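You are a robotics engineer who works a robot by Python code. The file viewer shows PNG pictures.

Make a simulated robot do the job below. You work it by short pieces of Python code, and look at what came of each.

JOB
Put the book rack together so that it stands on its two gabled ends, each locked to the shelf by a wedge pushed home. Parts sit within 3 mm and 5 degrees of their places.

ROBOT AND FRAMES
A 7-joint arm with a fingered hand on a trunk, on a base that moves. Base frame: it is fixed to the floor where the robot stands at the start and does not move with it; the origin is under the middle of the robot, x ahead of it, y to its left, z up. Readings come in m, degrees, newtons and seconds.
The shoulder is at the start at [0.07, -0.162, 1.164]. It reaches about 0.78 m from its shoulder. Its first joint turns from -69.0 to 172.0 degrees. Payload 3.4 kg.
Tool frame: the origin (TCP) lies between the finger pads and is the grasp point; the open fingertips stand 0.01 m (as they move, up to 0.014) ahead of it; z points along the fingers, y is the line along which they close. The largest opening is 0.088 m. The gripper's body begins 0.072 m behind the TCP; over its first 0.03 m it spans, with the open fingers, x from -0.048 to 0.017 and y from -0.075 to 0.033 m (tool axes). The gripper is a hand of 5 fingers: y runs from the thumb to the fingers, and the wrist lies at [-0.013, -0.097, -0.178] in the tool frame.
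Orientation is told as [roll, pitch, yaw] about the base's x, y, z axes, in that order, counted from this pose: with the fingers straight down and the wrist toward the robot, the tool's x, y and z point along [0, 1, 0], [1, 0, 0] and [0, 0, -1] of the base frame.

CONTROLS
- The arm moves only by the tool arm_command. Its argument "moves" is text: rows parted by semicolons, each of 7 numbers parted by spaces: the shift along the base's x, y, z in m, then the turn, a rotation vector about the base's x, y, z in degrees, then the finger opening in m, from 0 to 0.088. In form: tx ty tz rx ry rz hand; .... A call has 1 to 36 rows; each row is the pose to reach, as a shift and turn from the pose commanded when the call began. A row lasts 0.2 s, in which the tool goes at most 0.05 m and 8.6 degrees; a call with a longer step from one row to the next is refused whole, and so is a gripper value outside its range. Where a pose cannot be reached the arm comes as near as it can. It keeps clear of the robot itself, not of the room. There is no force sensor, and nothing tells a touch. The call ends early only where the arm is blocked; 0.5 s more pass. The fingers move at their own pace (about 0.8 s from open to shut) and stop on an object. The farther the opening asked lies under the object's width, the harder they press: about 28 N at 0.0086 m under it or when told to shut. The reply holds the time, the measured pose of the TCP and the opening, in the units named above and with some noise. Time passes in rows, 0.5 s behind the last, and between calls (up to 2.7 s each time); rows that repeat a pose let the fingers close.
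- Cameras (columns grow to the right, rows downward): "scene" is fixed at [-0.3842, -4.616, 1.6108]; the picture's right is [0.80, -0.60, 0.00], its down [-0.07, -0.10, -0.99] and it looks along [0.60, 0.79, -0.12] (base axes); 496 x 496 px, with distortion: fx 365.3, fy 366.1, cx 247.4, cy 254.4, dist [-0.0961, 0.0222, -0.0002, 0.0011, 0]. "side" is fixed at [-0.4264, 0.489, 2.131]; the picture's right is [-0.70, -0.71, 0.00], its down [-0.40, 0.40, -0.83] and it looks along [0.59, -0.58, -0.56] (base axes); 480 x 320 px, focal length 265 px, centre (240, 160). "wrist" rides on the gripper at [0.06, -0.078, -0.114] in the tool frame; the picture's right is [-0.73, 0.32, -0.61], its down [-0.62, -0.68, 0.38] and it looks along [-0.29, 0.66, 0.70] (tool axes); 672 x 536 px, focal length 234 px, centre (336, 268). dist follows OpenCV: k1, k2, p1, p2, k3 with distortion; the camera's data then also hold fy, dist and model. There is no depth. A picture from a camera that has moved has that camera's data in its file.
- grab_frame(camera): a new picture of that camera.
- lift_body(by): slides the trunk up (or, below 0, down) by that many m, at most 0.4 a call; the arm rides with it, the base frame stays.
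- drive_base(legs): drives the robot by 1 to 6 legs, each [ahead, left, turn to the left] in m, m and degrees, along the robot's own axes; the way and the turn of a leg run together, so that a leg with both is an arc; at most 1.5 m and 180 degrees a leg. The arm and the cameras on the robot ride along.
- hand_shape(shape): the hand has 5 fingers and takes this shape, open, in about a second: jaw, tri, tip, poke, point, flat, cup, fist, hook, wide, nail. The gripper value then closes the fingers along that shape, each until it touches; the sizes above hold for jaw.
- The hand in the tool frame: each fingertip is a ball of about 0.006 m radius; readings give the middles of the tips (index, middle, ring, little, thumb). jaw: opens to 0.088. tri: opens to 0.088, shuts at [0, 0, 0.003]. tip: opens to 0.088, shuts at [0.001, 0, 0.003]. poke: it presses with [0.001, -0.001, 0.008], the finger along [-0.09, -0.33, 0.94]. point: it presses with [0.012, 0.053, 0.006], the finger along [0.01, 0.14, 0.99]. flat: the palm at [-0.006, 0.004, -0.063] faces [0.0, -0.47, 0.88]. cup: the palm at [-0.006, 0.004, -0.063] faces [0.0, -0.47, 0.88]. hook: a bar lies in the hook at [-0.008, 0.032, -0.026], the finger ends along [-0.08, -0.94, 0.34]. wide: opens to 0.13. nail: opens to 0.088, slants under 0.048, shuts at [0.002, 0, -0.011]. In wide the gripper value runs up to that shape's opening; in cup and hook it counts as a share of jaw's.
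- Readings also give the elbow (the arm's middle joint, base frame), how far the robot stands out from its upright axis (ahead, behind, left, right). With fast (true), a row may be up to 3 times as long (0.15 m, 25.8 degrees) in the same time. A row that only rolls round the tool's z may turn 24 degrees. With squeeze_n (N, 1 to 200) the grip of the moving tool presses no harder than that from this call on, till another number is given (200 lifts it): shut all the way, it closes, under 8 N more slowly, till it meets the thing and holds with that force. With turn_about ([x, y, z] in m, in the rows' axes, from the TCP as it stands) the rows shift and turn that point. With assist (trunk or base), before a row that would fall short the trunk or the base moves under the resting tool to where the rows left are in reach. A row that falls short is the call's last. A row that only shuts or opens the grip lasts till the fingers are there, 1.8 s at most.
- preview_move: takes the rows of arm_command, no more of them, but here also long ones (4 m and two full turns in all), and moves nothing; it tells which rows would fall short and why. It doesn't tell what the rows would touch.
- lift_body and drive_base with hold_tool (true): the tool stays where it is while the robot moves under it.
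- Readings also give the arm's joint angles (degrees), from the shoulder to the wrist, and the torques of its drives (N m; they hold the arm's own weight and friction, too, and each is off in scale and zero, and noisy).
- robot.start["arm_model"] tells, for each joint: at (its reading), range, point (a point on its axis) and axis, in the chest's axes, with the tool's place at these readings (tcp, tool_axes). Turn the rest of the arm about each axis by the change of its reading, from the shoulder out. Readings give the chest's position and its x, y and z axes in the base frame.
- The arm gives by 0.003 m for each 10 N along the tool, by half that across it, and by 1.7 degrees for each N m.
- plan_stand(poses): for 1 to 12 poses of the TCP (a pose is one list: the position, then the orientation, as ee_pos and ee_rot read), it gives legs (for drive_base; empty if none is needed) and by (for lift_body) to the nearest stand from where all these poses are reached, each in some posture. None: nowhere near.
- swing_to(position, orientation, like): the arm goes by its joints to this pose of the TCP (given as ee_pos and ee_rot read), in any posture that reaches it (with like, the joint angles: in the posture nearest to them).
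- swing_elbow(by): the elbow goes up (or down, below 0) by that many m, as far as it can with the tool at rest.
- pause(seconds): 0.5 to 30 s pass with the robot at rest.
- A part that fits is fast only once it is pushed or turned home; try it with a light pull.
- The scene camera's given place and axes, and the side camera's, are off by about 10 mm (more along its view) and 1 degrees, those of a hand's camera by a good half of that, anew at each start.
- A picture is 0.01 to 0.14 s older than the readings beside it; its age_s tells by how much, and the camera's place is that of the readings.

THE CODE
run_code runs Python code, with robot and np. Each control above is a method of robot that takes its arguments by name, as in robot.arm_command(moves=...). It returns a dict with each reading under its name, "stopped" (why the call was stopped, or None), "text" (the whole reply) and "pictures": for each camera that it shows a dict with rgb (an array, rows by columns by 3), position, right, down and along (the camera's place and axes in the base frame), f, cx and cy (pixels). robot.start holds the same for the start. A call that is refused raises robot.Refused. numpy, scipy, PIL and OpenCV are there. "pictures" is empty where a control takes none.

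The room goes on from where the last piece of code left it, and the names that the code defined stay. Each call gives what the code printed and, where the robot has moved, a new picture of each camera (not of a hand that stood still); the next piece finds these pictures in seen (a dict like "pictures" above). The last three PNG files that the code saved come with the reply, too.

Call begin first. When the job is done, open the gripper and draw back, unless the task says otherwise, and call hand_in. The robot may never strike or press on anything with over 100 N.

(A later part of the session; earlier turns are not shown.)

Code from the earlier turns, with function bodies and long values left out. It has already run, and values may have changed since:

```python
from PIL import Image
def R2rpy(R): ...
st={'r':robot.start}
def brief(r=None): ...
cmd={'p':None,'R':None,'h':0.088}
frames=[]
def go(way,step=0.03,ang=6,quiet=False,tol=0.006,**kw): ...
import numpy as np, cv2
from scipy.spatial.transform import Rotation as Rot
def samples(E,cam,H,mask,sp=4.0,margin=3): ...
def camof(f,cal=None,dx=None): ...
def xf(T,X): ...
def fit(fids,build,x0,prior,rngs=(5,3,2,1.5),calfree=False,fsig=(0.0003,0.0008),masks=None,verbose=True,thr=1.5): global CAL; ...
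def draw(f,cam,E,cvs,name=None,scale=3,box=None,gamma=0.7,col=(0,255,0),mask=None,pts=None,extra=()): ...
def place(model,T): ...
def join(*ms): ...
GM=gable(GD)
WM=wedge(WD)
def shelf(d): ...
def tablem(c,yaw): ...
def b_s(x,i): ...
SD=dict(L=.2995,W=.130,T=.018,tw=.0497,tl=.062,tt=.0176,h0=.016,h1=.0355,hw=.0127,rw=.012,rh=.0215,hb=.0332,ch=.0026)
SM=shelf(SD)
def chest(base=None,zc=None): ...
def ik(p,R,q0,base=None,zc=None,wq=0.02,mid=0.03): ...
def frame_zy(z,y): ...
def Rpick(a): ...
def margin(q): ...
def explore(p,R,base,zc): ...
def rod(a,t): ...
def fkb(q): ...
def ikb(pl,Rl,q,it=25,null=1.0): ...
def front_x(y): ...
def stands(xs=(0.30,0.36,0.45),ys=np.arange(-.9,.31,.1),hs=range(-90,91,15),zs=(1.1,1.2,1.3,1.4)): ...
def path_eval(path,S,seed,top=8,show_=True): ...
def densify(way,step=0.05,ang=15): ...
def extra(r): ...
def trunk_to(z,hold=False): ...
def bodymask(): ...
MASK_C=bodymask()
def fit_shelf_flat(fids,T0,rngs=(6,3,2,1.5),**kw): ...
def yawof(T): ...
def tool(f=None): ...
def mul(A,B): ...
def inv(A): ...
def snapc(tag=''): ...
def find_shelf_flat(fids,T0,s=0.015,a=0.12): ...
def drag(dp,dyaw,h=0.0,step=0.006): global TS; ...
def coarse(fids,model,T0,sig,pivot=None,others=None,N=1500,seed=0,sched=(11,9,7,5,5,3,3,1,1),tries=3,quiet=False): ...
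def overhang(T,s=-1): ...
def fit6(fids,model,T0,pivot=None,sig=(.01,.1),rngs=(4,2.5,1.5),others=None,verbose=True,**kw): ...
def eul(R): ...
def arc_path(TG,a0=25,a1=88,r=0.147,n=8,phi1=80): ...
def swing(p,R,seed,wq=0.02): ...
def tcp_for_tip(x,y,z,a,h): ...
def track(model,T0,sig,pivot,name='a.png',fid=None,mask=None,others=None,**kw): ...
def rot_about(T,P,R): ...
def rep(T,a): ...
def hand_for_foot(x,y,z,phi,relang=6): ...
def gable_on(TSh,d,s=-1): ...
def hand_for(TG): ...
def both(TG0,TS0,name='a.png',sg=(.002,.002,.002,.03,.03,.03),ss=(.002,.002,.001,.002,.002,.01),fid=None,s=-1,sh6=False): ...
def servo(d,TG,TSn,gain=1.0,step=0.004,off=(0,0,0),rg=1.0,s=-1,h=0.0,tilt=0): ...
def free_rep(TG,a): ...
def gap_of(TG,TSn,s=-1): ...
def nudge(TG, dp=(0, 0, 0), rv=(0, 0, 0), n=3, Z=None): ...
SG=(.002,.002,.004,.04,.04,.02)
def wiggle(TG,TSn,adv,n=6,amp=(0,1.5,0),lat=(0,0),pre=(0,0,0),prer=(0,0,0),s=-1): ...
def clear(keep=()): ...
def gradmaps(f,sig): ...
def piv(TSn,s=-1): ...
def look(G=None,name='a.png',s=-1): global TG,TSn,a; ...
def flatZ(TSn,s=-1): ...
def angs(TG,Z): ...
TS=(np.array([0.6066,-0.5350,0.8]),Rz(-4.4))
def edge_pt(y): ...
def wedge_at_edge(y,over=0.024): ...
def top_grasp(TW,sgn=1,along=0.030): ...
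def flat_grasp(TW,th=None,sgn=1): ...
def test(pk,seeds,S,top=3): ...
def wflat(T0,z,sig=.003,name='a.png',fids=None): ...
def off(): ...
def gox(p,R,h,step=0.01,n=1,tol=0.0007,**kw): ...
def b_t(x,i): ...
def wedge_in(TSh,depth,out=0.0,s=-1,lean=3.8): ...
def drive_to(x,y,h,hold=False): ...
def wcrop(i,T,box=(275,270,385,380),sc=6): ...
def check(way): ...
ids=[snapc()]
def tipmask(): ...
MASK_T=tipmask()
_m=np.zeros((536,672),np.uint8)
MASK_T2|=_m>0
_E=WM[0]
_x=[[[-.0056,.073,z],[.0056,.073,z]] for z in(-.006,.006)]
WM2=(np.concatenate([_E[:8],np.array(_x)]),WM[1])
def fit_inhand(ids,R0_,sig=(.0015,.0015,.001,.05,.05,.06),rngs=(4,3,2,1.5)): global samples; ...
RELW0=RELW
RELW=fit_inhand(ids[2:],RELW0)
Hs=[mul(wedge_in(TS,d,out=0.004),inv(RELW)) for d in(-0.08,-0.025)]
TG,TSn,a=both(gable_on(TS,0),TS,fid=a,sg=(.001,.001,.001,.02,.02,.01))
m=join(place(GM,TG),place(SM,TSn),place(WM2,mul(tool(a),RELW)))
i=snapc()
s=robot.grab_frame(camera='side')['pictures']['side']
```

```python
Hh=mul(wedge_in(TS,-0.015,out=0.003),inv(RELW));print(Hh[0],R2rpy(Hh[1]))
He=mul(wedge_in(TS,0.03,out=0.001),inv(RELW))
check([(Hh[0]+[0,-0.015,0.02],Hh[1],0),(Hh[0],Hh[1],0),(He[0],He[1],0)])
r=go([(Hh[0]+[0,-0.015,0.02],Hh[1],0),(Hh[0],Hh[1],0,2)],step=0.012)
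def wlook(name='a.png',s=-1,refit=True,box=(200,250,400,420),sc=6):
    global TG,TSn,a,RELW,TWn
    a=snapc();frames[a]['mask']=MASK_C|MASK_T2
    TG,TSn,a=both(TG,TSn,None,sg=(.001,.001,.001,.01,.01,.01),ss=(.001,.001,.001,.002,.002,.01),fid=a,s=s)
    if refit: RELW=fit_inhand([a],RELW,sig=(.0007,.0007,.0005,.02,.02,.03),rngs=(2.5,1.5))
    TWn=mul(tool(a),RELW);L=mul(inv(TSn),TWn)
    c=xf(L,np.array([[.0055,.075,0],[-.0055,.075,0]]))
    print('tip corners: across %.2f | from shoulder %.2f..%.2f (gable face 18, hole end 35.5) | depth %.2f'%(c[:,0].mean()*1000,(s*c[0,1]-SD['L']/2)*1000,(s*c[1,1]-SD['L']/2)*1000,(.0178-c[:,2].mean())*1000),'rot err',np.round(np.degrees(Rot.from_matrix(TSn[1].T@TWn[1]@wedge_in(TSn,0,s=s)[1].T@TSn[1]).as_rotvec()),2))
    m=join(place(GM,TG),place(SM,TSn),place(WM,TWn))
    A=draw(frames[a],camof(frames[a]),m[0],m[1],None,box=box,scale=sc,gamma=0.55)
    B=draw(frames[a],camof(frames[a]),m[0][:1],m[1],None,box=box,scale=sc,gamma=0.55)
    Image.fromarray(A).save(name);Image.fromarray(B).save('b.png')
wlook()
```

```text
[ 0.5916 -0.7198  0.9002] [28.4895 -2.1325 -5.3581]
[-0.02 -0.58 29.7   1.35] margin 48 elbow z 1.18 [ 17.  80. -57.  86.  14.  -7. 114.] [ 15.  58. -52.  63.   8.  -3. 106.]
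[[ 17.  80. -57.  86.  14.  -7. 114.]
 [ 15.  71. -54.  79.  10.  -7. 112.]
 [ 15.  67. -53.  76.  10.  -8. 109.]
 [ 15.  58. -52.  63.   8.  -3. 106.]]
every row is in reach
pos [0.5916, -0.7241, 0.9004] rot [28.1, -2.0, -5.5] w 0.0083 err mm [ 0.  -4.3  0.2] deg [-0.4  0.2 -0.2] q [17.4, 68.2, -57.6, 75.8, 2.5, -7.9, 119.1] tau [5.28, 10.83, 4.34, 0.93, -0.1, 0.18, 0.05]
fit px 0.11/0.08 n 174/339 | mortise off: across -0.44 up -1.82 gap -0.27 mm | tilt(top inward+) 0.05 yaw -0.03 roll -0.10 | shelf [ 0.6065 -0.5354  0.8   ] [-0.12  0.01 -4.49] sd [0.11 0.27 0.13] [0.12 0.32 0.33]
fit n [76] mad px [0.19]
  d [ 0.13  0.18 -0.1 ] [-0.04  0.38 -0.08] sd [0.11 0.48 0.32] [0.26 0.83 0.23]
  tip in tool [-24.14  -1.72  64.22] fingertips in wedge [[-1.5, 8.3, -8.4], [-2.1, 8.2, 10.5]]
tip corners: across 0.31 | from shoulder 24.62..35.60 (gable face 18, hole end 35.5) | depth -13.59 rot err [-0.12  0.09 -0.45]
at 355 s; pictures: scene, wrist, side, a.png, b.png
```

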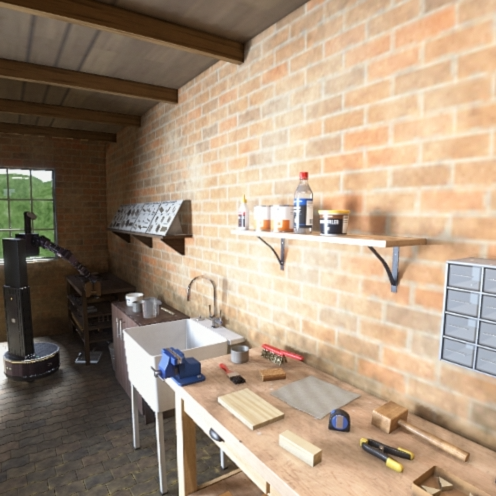

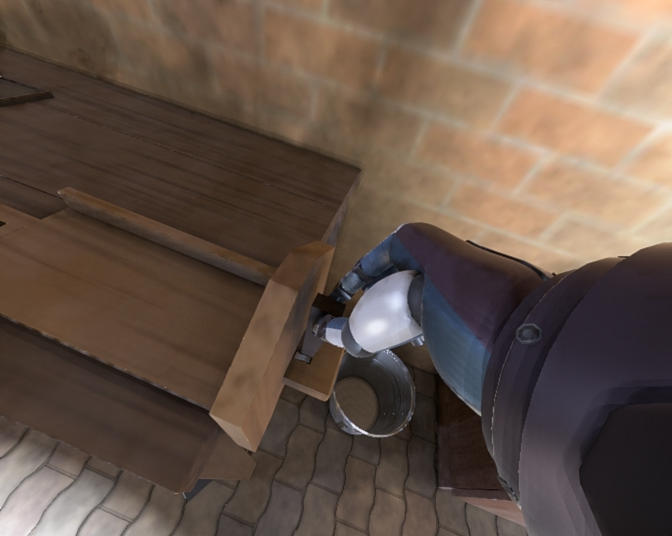

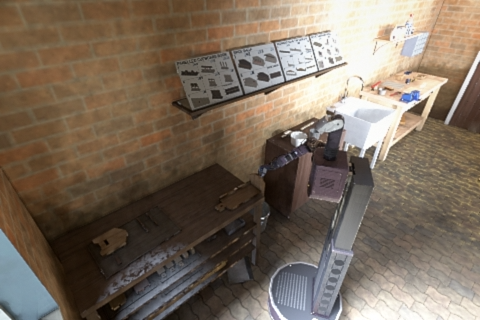

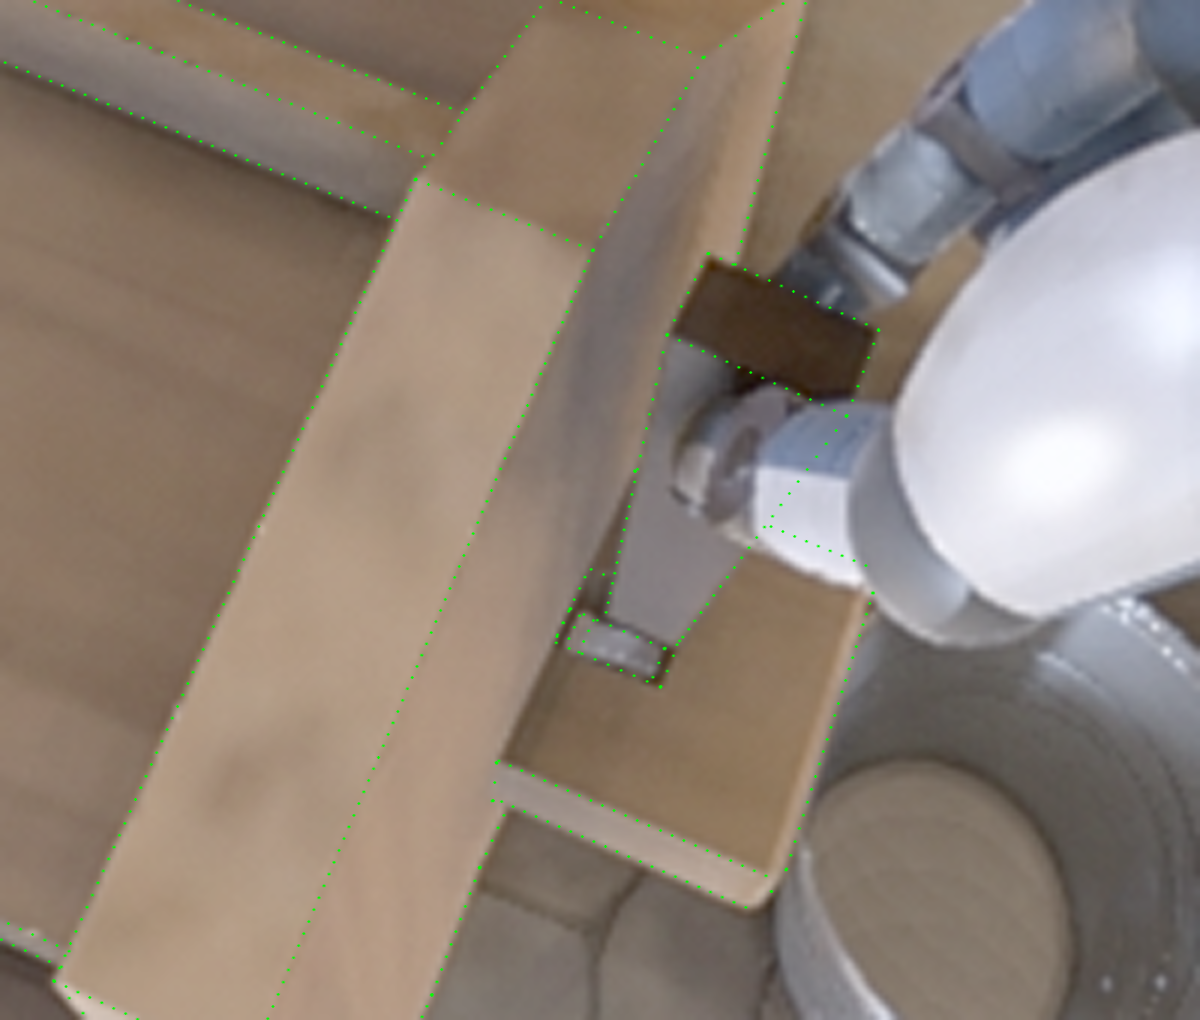

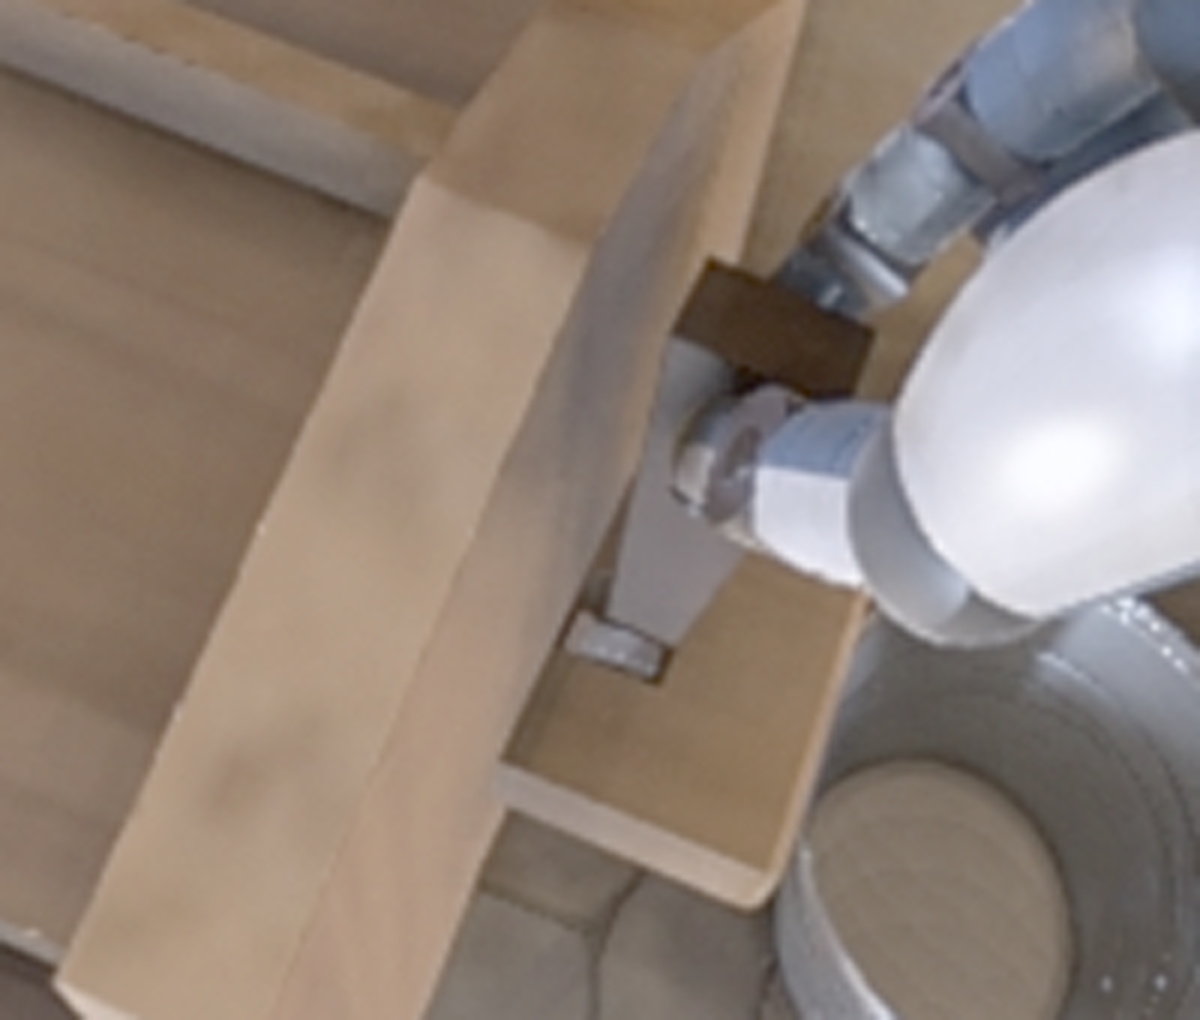

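```python
def wservo(depth,out,s=-1,step=0.004,gain=1.0,across=0.0,lean=3.8,rg=1.0,n=1):
    D=wedge_in(TSn,depth,out=out,s=s,lean=lean);pm=np.array([0,.075,0])
    dR=Rot.from_rotvec(rg*Rot.from_matrix(D[1]@TWn[1].T).as_rotvec()).as_matrix()
    P0=xf(TWn,pm);dp=xf(D,pm)+TSn[1][:,0]*across-P0
    ax=TSn[1][:,2];dp=ax*(dp@ax)+gain*(dp-ax*(dp@ax))
    Hn=rot_about((cmd['p'],cmd['R']),P0,dR);print('move',np.round(dp*1000,2))
    r=go([(Hn[0]+dp,Hn[1],cmd['h'],n)],step=step,ang=1)
    return r
wservo(-0.004,0.0035)
wlook()
```

```text
move [-0.06  3.12 -9.96]
pos [0.5894, -0.7191, 0.89] rot [28.3, -1.9, -4.9] w 0.0083 err mm [-2.  -2.3 -0.3] deg [-0.3  0.3 -0. ] q [17.6, 66.2, -57.6, 73.4, 2.0, -6.7, 118.3] tau [6.26, 9.98, 3.77, 0.68, 0.04, 0.05, 0.0]
fit px 0.12/0.09 n 177/337 | mortise off: across -0.46 up -1.57 gap -0.21 mm | tilt(top inward+) 0.01 yaw 0.01 roll -0.08 | shelf [ 0.605  -0.5348  0.8008] [-0.09  0.05 -4.5 ] sd [0.1  0.22 0.14] [0.12 0.44 0.33]
fit n [76] mad px [0.17]
  d [-0.12  0.3  -0.16] [ 0.22 -0.19  0.12] sd [0.11 0.48 0.32] [0.26 0.84 0.22]
  tip in tool [-24.5   -1.81  64.38] fingertips in wedge [[-1.4, 8.0, -8.2], [-2.0, 8.0, 10.7]]
tip corners: across -0.17 | from shoulder 20.62..31.59 (gable face 18, hole end 35.5) | depth -3.45 rot err [-0.12  0.36  0.35]
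at 356 s; pictures: scene, wrist, side, a.png, b.png
```

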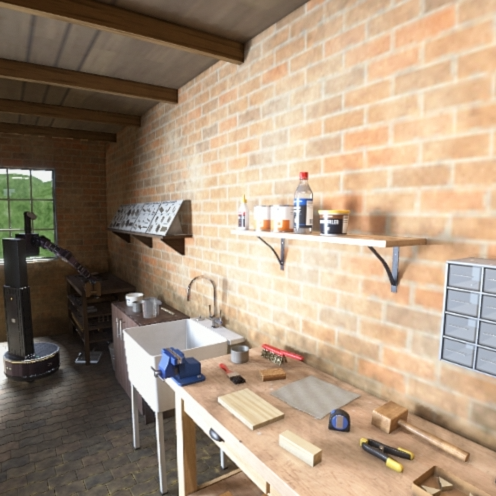

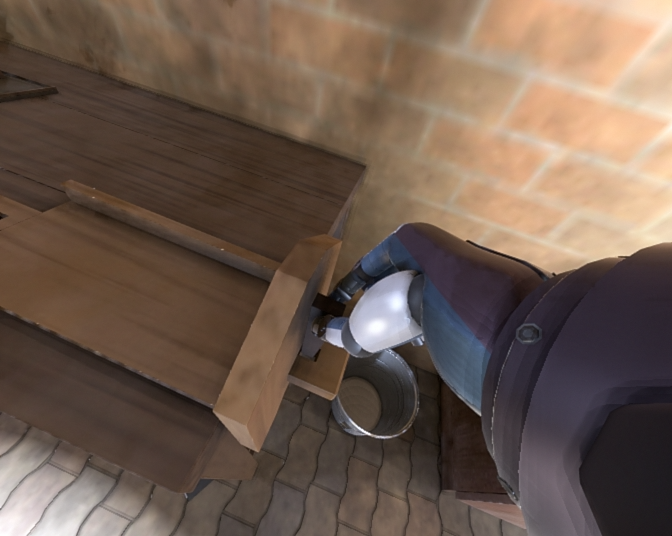

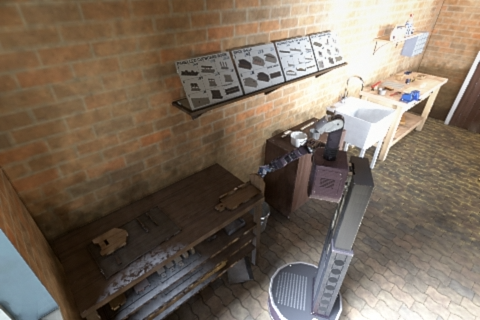

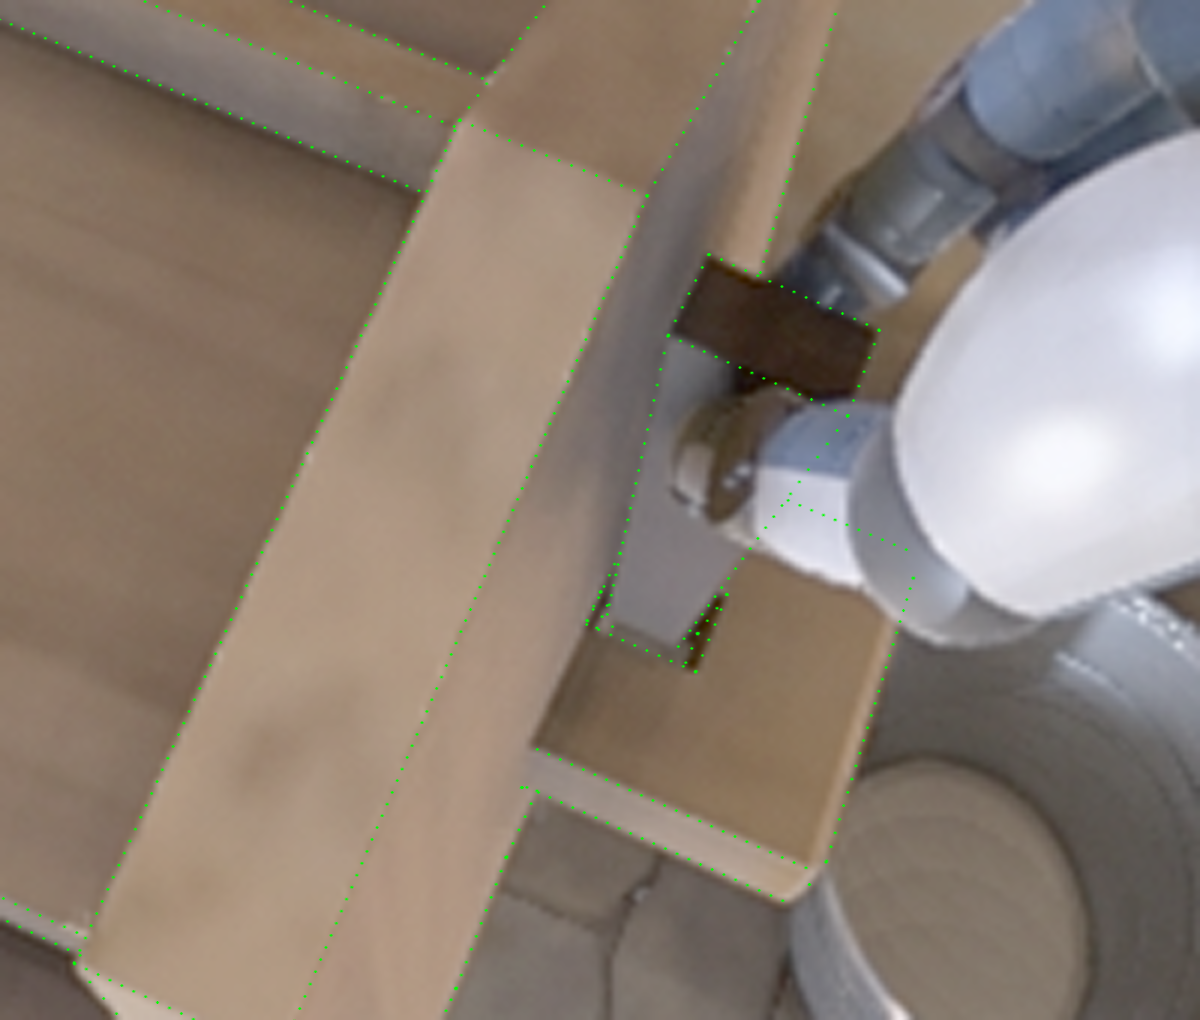

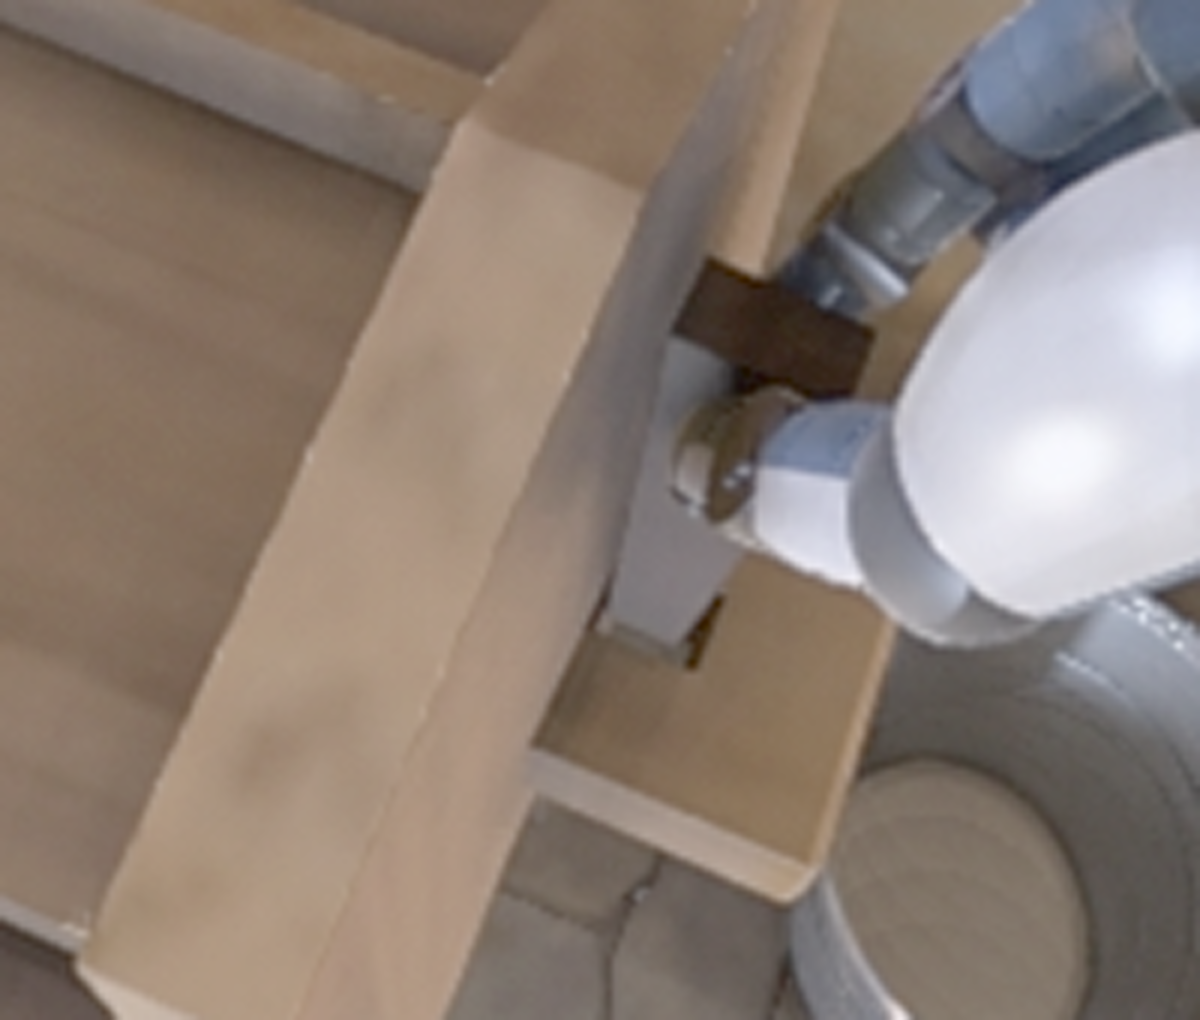

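```python
wservo(0.0035,0.003,step=0.002,gain=0.7,rg=0.5)
wlook()
```

```text
move [ 0.09 -0.29 -7.31]
pos [0.5913, -0.7186, 0.8831] rot [28.5, -2.7, -5.0] w 0.0083 err mm [ 0.  -1.4  0.1] deg [-0.2 -0.3  0.1] q [15.1, 64.3, -54.0, 71.5, 0.0, -5.7, 117.9] tau [5.21, 10.06, 4.14, 0.55, -0.04, 0.15, 0.01]
fit px 0.14/0.09 n 187/336 | mortise off: across -0.52 up -1.73 gap -0.20 mm | tilt(top inward+) 0.01 yaw 0.04 roll -0.16 | shelf [ 0.6066 -0.534   0.8005] [-0.12  0.08 -4.55] sd [0.1  0.19 0.13] [0.12 0.4  0.31]
fit n [76] mad px [0.16]
  d [ 0.02  0.19 -0.17] [ 0.07 -0.14 -0.09] sd [0.11 0.48 0.32] [0.26 0.85 0.23]
  tip in tool [-24.47  -1.73  64.61] fingertips in wedge [[-1.4, 7.8, -8.1], [-2.0, 7.8, 10.9]]
tip corners: across 0.85 | from shoulder 20.87..31.84 (gable face 18, hole end 35.5) | depth 4.17 rot err [ 0.19 -0.31  0.5 ]
at 357 s; pictures: scene, wrist, side, a.png, b.png
```

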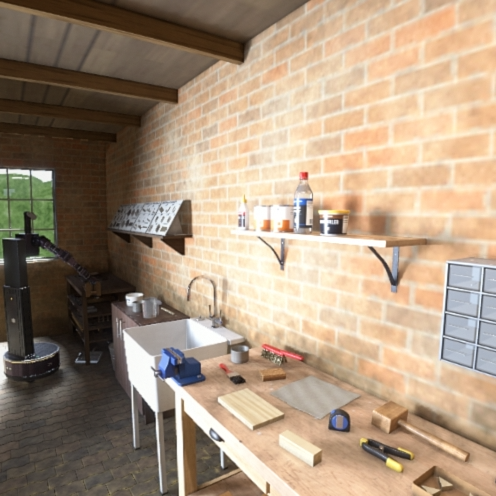

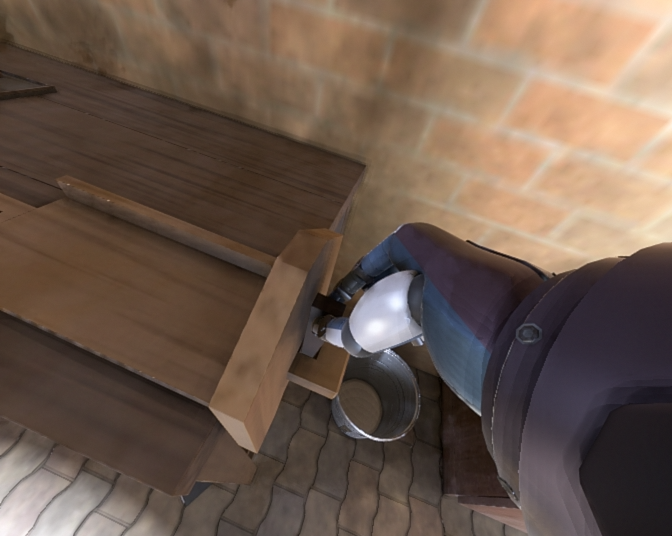

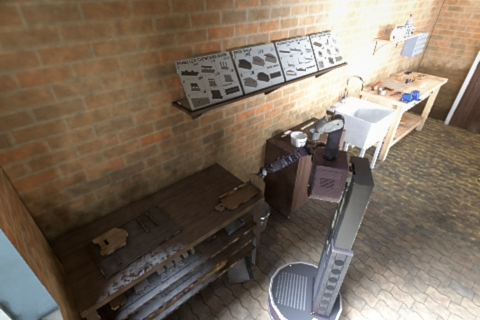

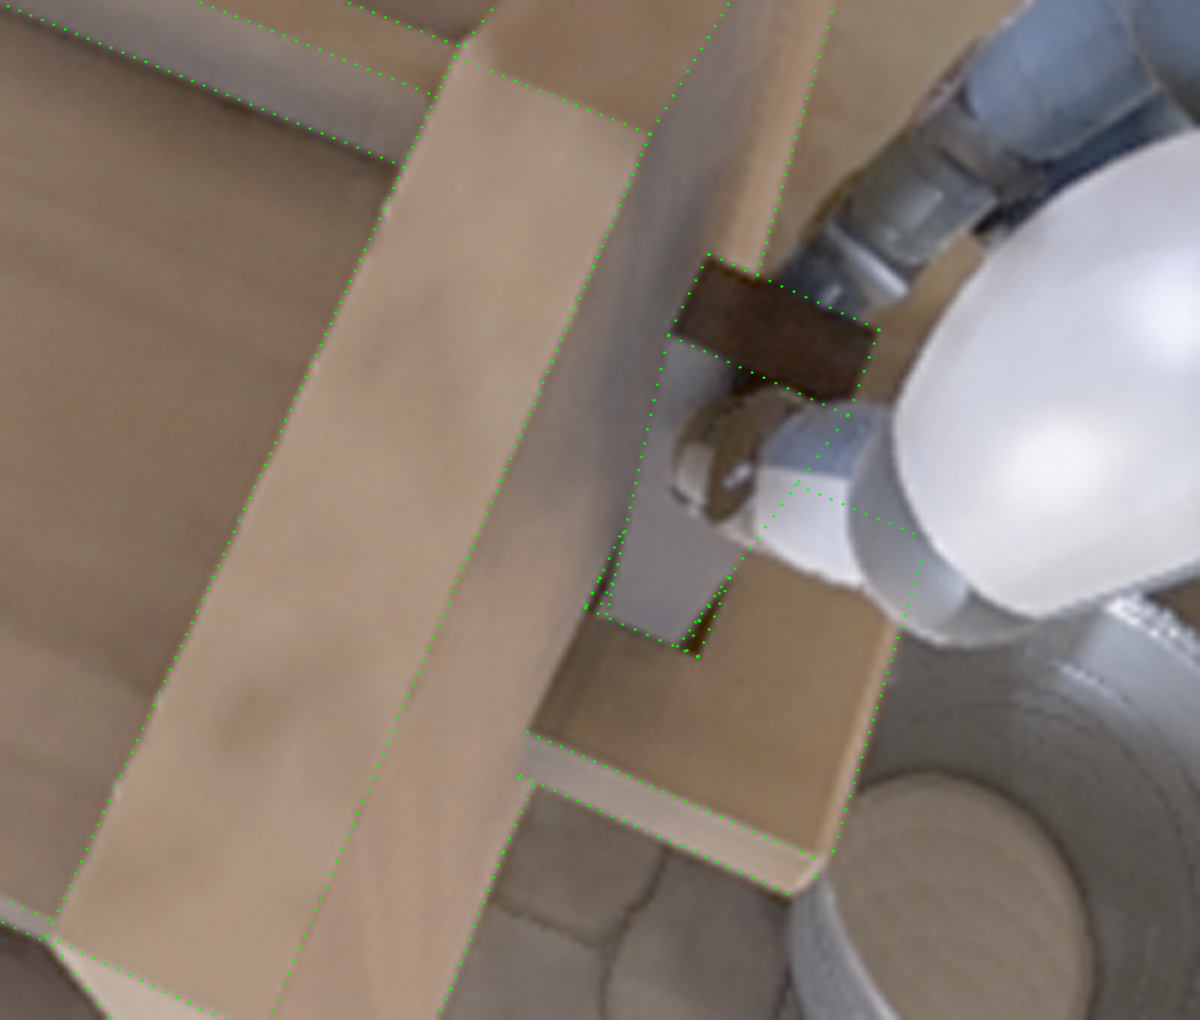

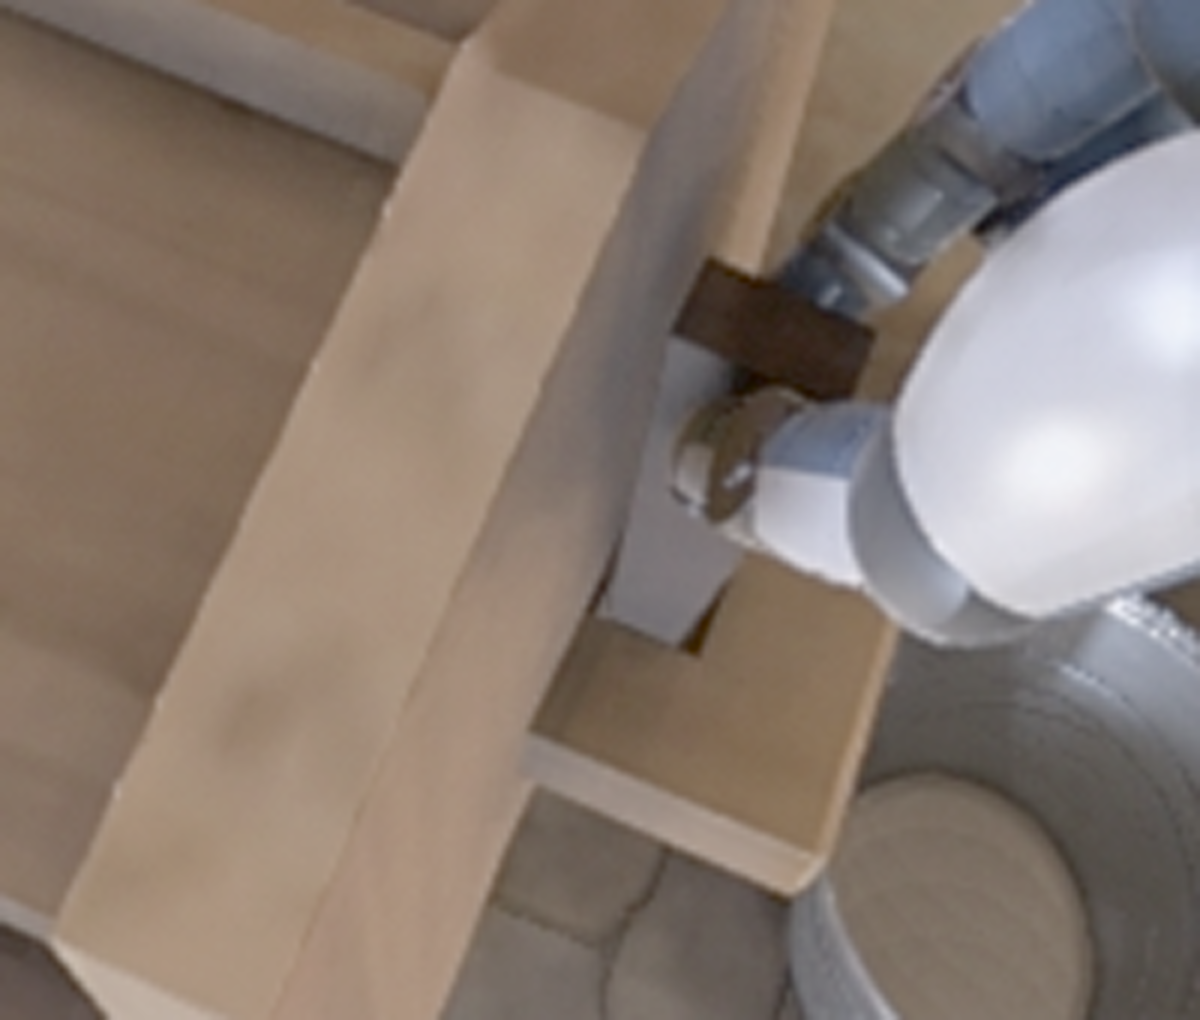

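```python
wservo(0.014,0.002,step=0.002,gain=0.5,rg=0.5)
wlook()
```

```text
move [ -0.4    0.45 -10.2 ]
pos [0.5903, -0.7189, 0.8718] rot [28.7, -2.4, -5.6] w 0.0083 err mm [-0.7 -2.3 -1. ] deg [ 0.1 -0.2 -0.3] q [14.6, 62.1, -52.8, 68.9, -0.7, -5.0, 117.4] tau [5.52, 10.55, 3.87, 1.08, 0.01, 0.04, 0.02]
fit px 0.16/0.09 n 200/333 | mortise off: across -0.51 up -1.55 gap -0.29 mm | tilt(top inward+) 0.02 yaw 0.02 roll -0.11 | shelf [ 0.6053 -0.5349  0.8002] [-0.05  0.19 -4.61] sd [0.09 0.17 0.12] [0.12 0.53 0.31]
fit n [72] mad px [0.18]
  d [-0.12  0.15 -0.15] [-0.34 -0.21  0.19] sd [0.1  0.48 0.32] [0.51 0.86 0.24]
  tip in tool [-24.83  -1.2   64.63] fingertips in wedge [[-1.3, 7.7, -7.9], [-2.8, 7.6, 11.8]]
tip corners: across 1.43 | from shoulder 20.06..31.04 (gable face 18, hole end 35.5) | depth 14.88 rot err [ 0.08 -0.55  0.18]
at 358 s; pictures: scene, wrist, side, a.png, b.png
```

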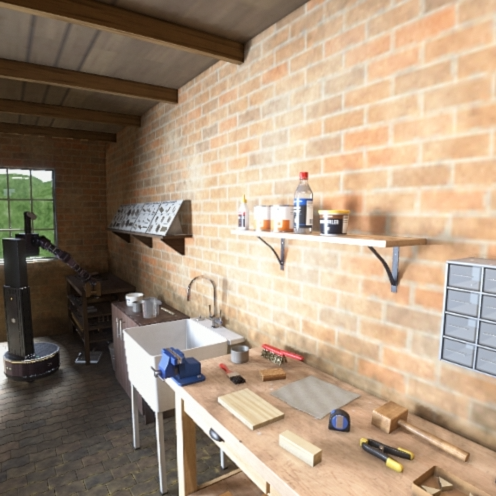

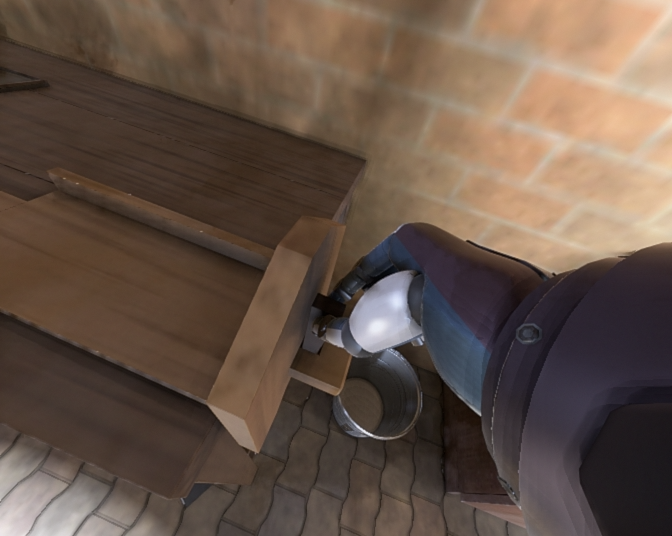

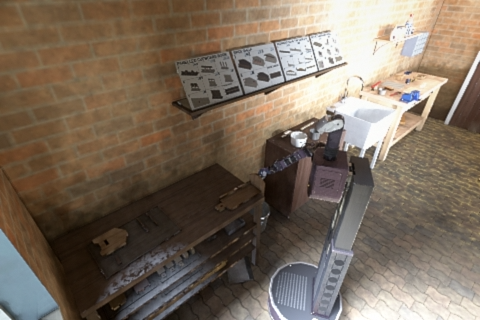

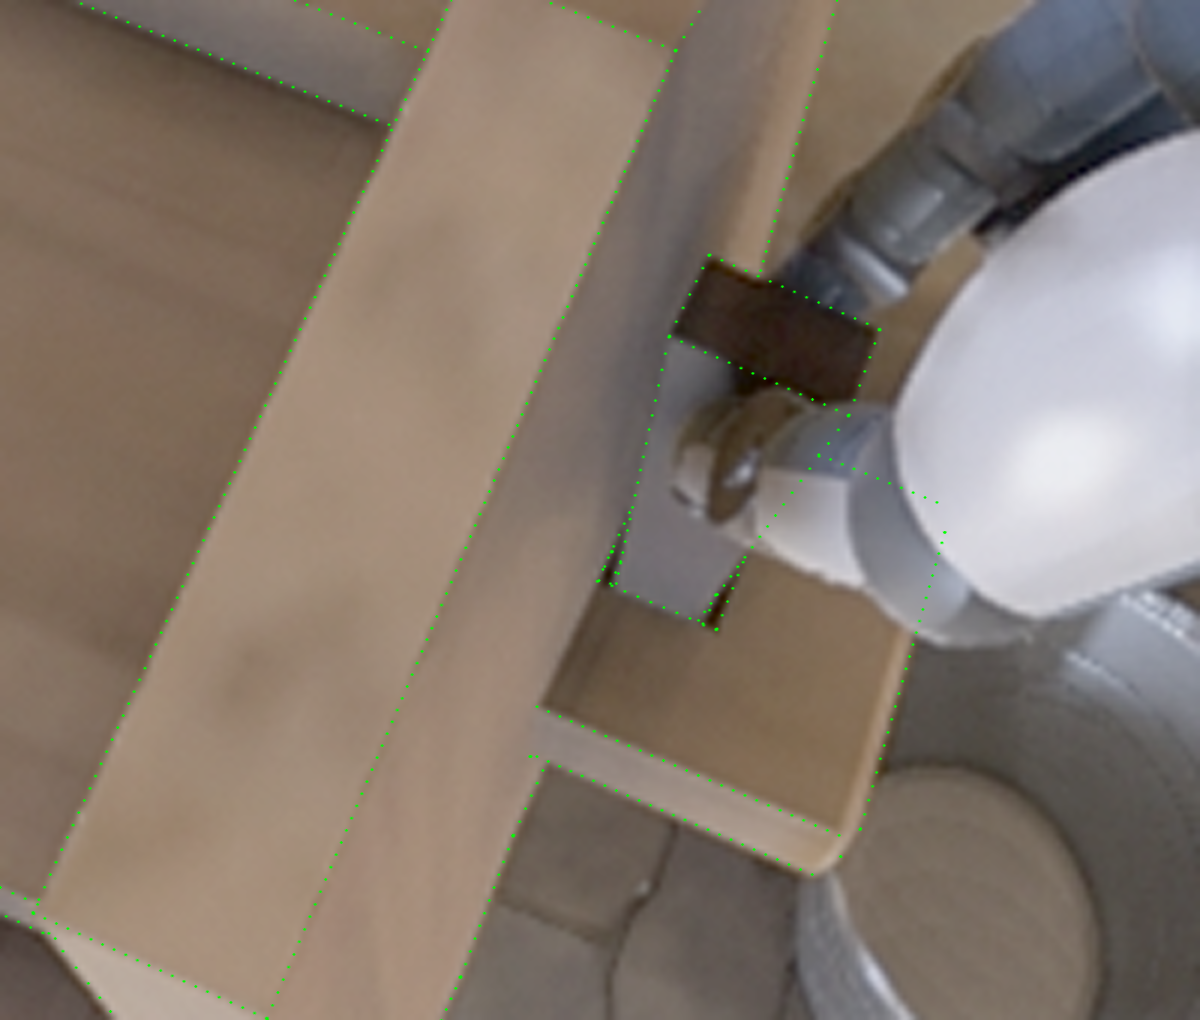

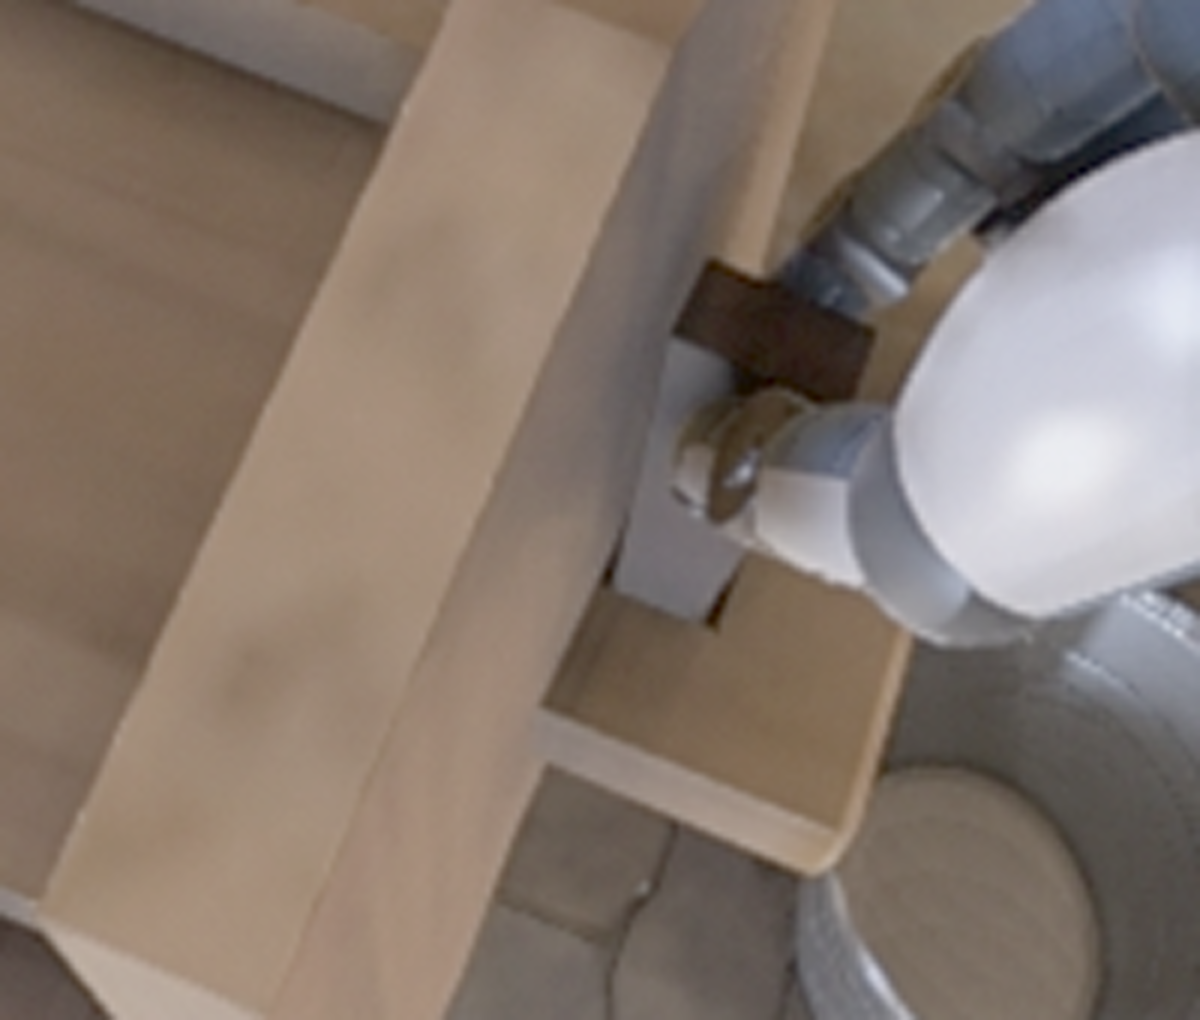

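```python
wservo(0.032,0.001,step=0.003,gain=0.6,rg=0.3,across=0.001)
wlook(refit=False)
```

```text
move [ -0.26   0.64 -17.49]
pos [0.5896, -0.7187, 0.8564] rot [28.4, -2.2, -5.4] w 0.0083 err mm [-1.4 -2.7  1.1] deg [-0.2 -0.1 -0. ] q [15.1, 59.1, -52.9, 64.2, -1.2, -3.1, 116.2] tau [5.49, 9.42, 3.62, 0.74, -0.06, 0.13, -0.01]
fit px 0.19/0.10 n 209/321 | mortise off: across -0.53 up -1.41 gap -0.66 mm | tilt(top inward+) 0.05 yaw 0.04 roll -0.09 | shelf [ 0.6057 -0.5355  0.8016] [-0.02  0.09 -4.52] sd [0.09 0.13 0.1 ] [0.14 0.64 0.3 ]
tip corners: across 0.68 | from shoulder 20.15..31.13 (gable face 18, hole end 35.5) | depth 31.62 rot err [-0.31 -0.22  0.21]
at 360 s; pictures: scene, wrist, side, a.png, b.png
```

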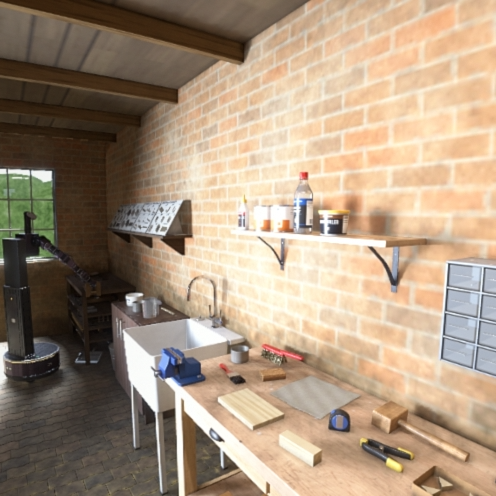

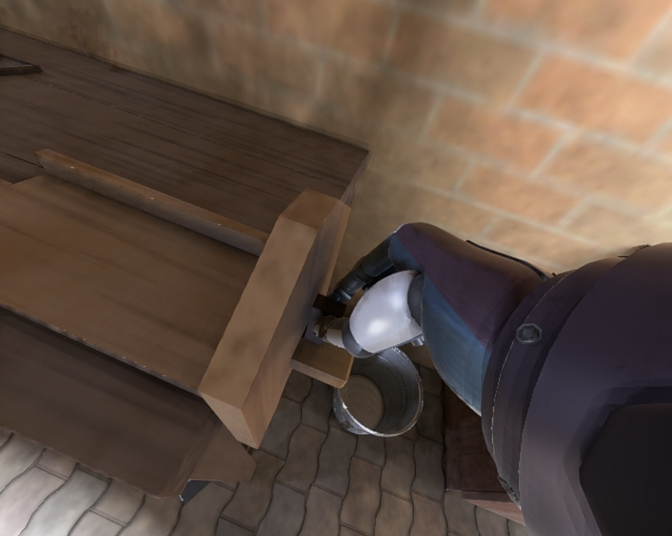

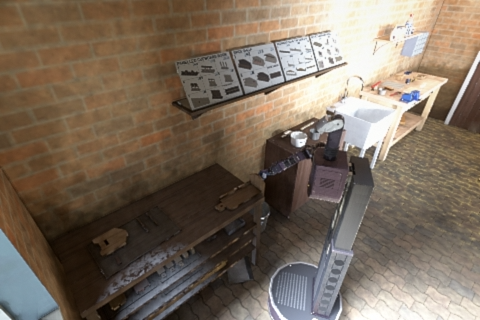

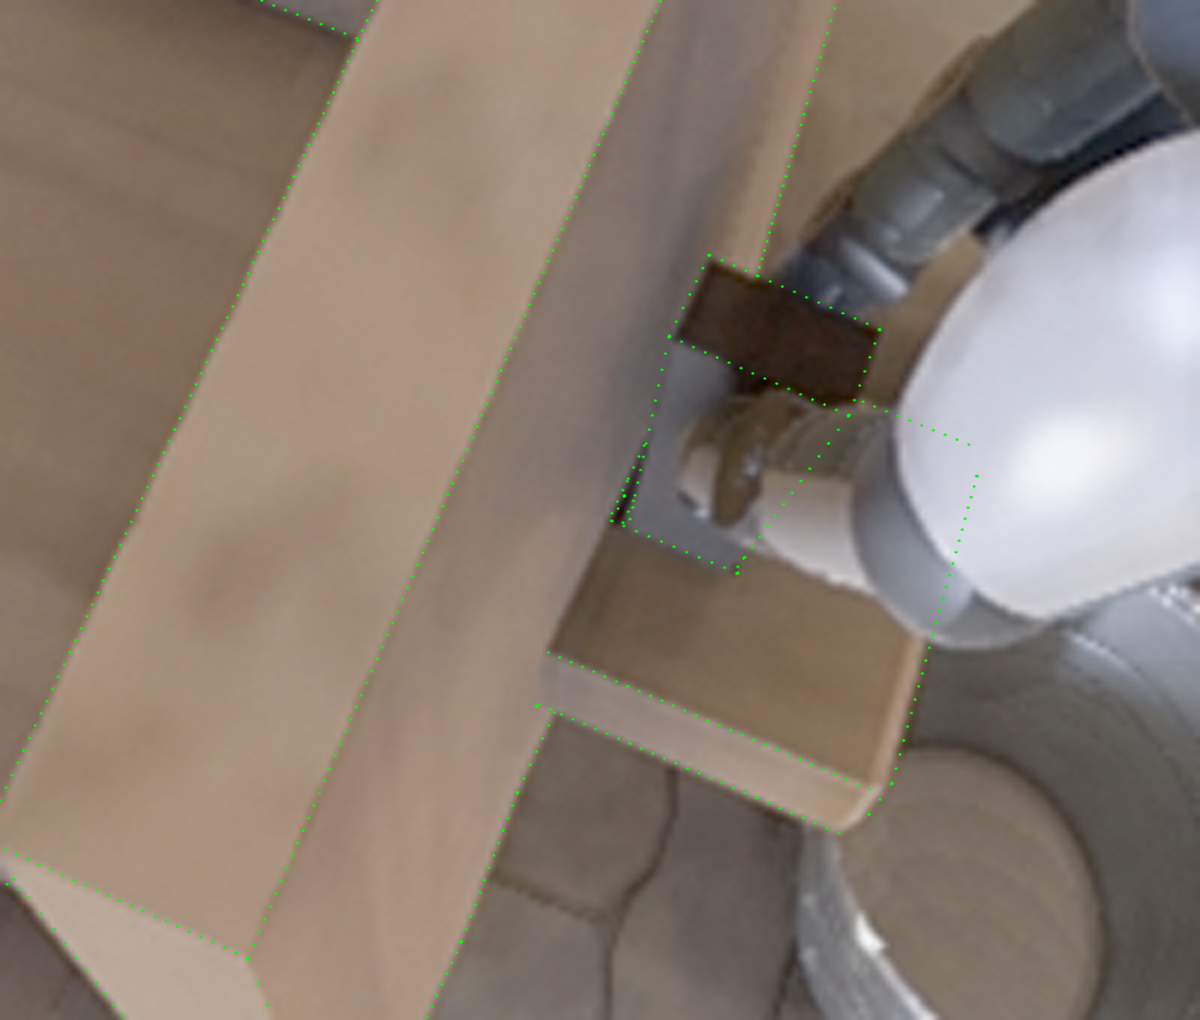

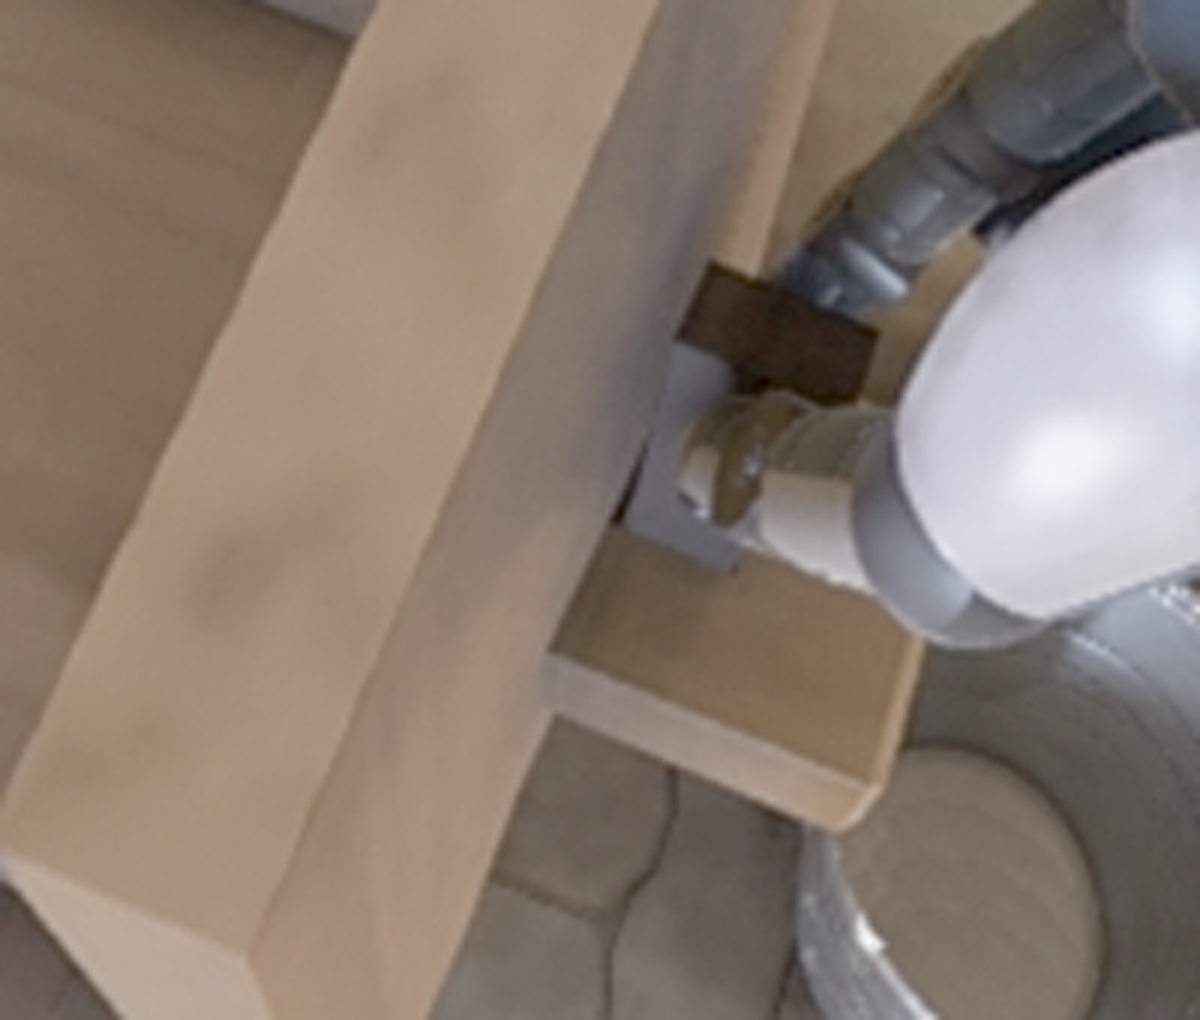

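```python
wservo(0.032,0.0,step=0.003,gain=1.0,rg=0.0,across=0.0007)
p=cmd['p'].copy();r=go([(p+[0,0.0003,-0.012],cmd['R'],0)],step=0.002)
wlook(refit=False)
```

```text
move [ 0.19  2.14 -0.75]
pos [0.5899, -0.716, 0.8552] rot [28.2, -2.3, -5.6] w 0.0083 err mm [-1.2 -2.2  0.7] deg [-0.4 -0.2 -0.2] q [15.4, 58.8, -53.2, 64.1, -1.2, -3.4, 116.1] tau [5.97, 9.31, 3.39, 1.09, 0.01, 0.17, 0.03]
pos [0.5909, -0.718, 0.8436] rot [28.2, -2.3, -5.5] w 0.0083 err mm [-0.2 -4.5  1.1] deg [-0.4 -0.2 -0.1] q [15.5, 56.3, -52.4, 60.2, -1.9, -1.5, 115.1] tau [6.61, 9.16, 3.19, 1.23, 0.07, 0.31, 0.03]
fit px 0.23/0.08 n 231/315 | mortise off: across -0.47 up -1.39 gap -0.83 mm | tilt(top inward+) 0.06 yaw 0.03 roll -0.15 | shelf [ 0.6061 -0.5366  0.8012] [-0.04  0.03 -4.55] sd [0.08 0.11 0.09] [0.13 0.61 0.28]
tip corners: across 1.34 | from shoulder 17.39..28.37 (gable face 18, hole end 35.5) | depth 44.24 rot err [-0.36 -0.27  0.19]
at 362 s; pictures: scene, wrist, side, a.png, b.png
```

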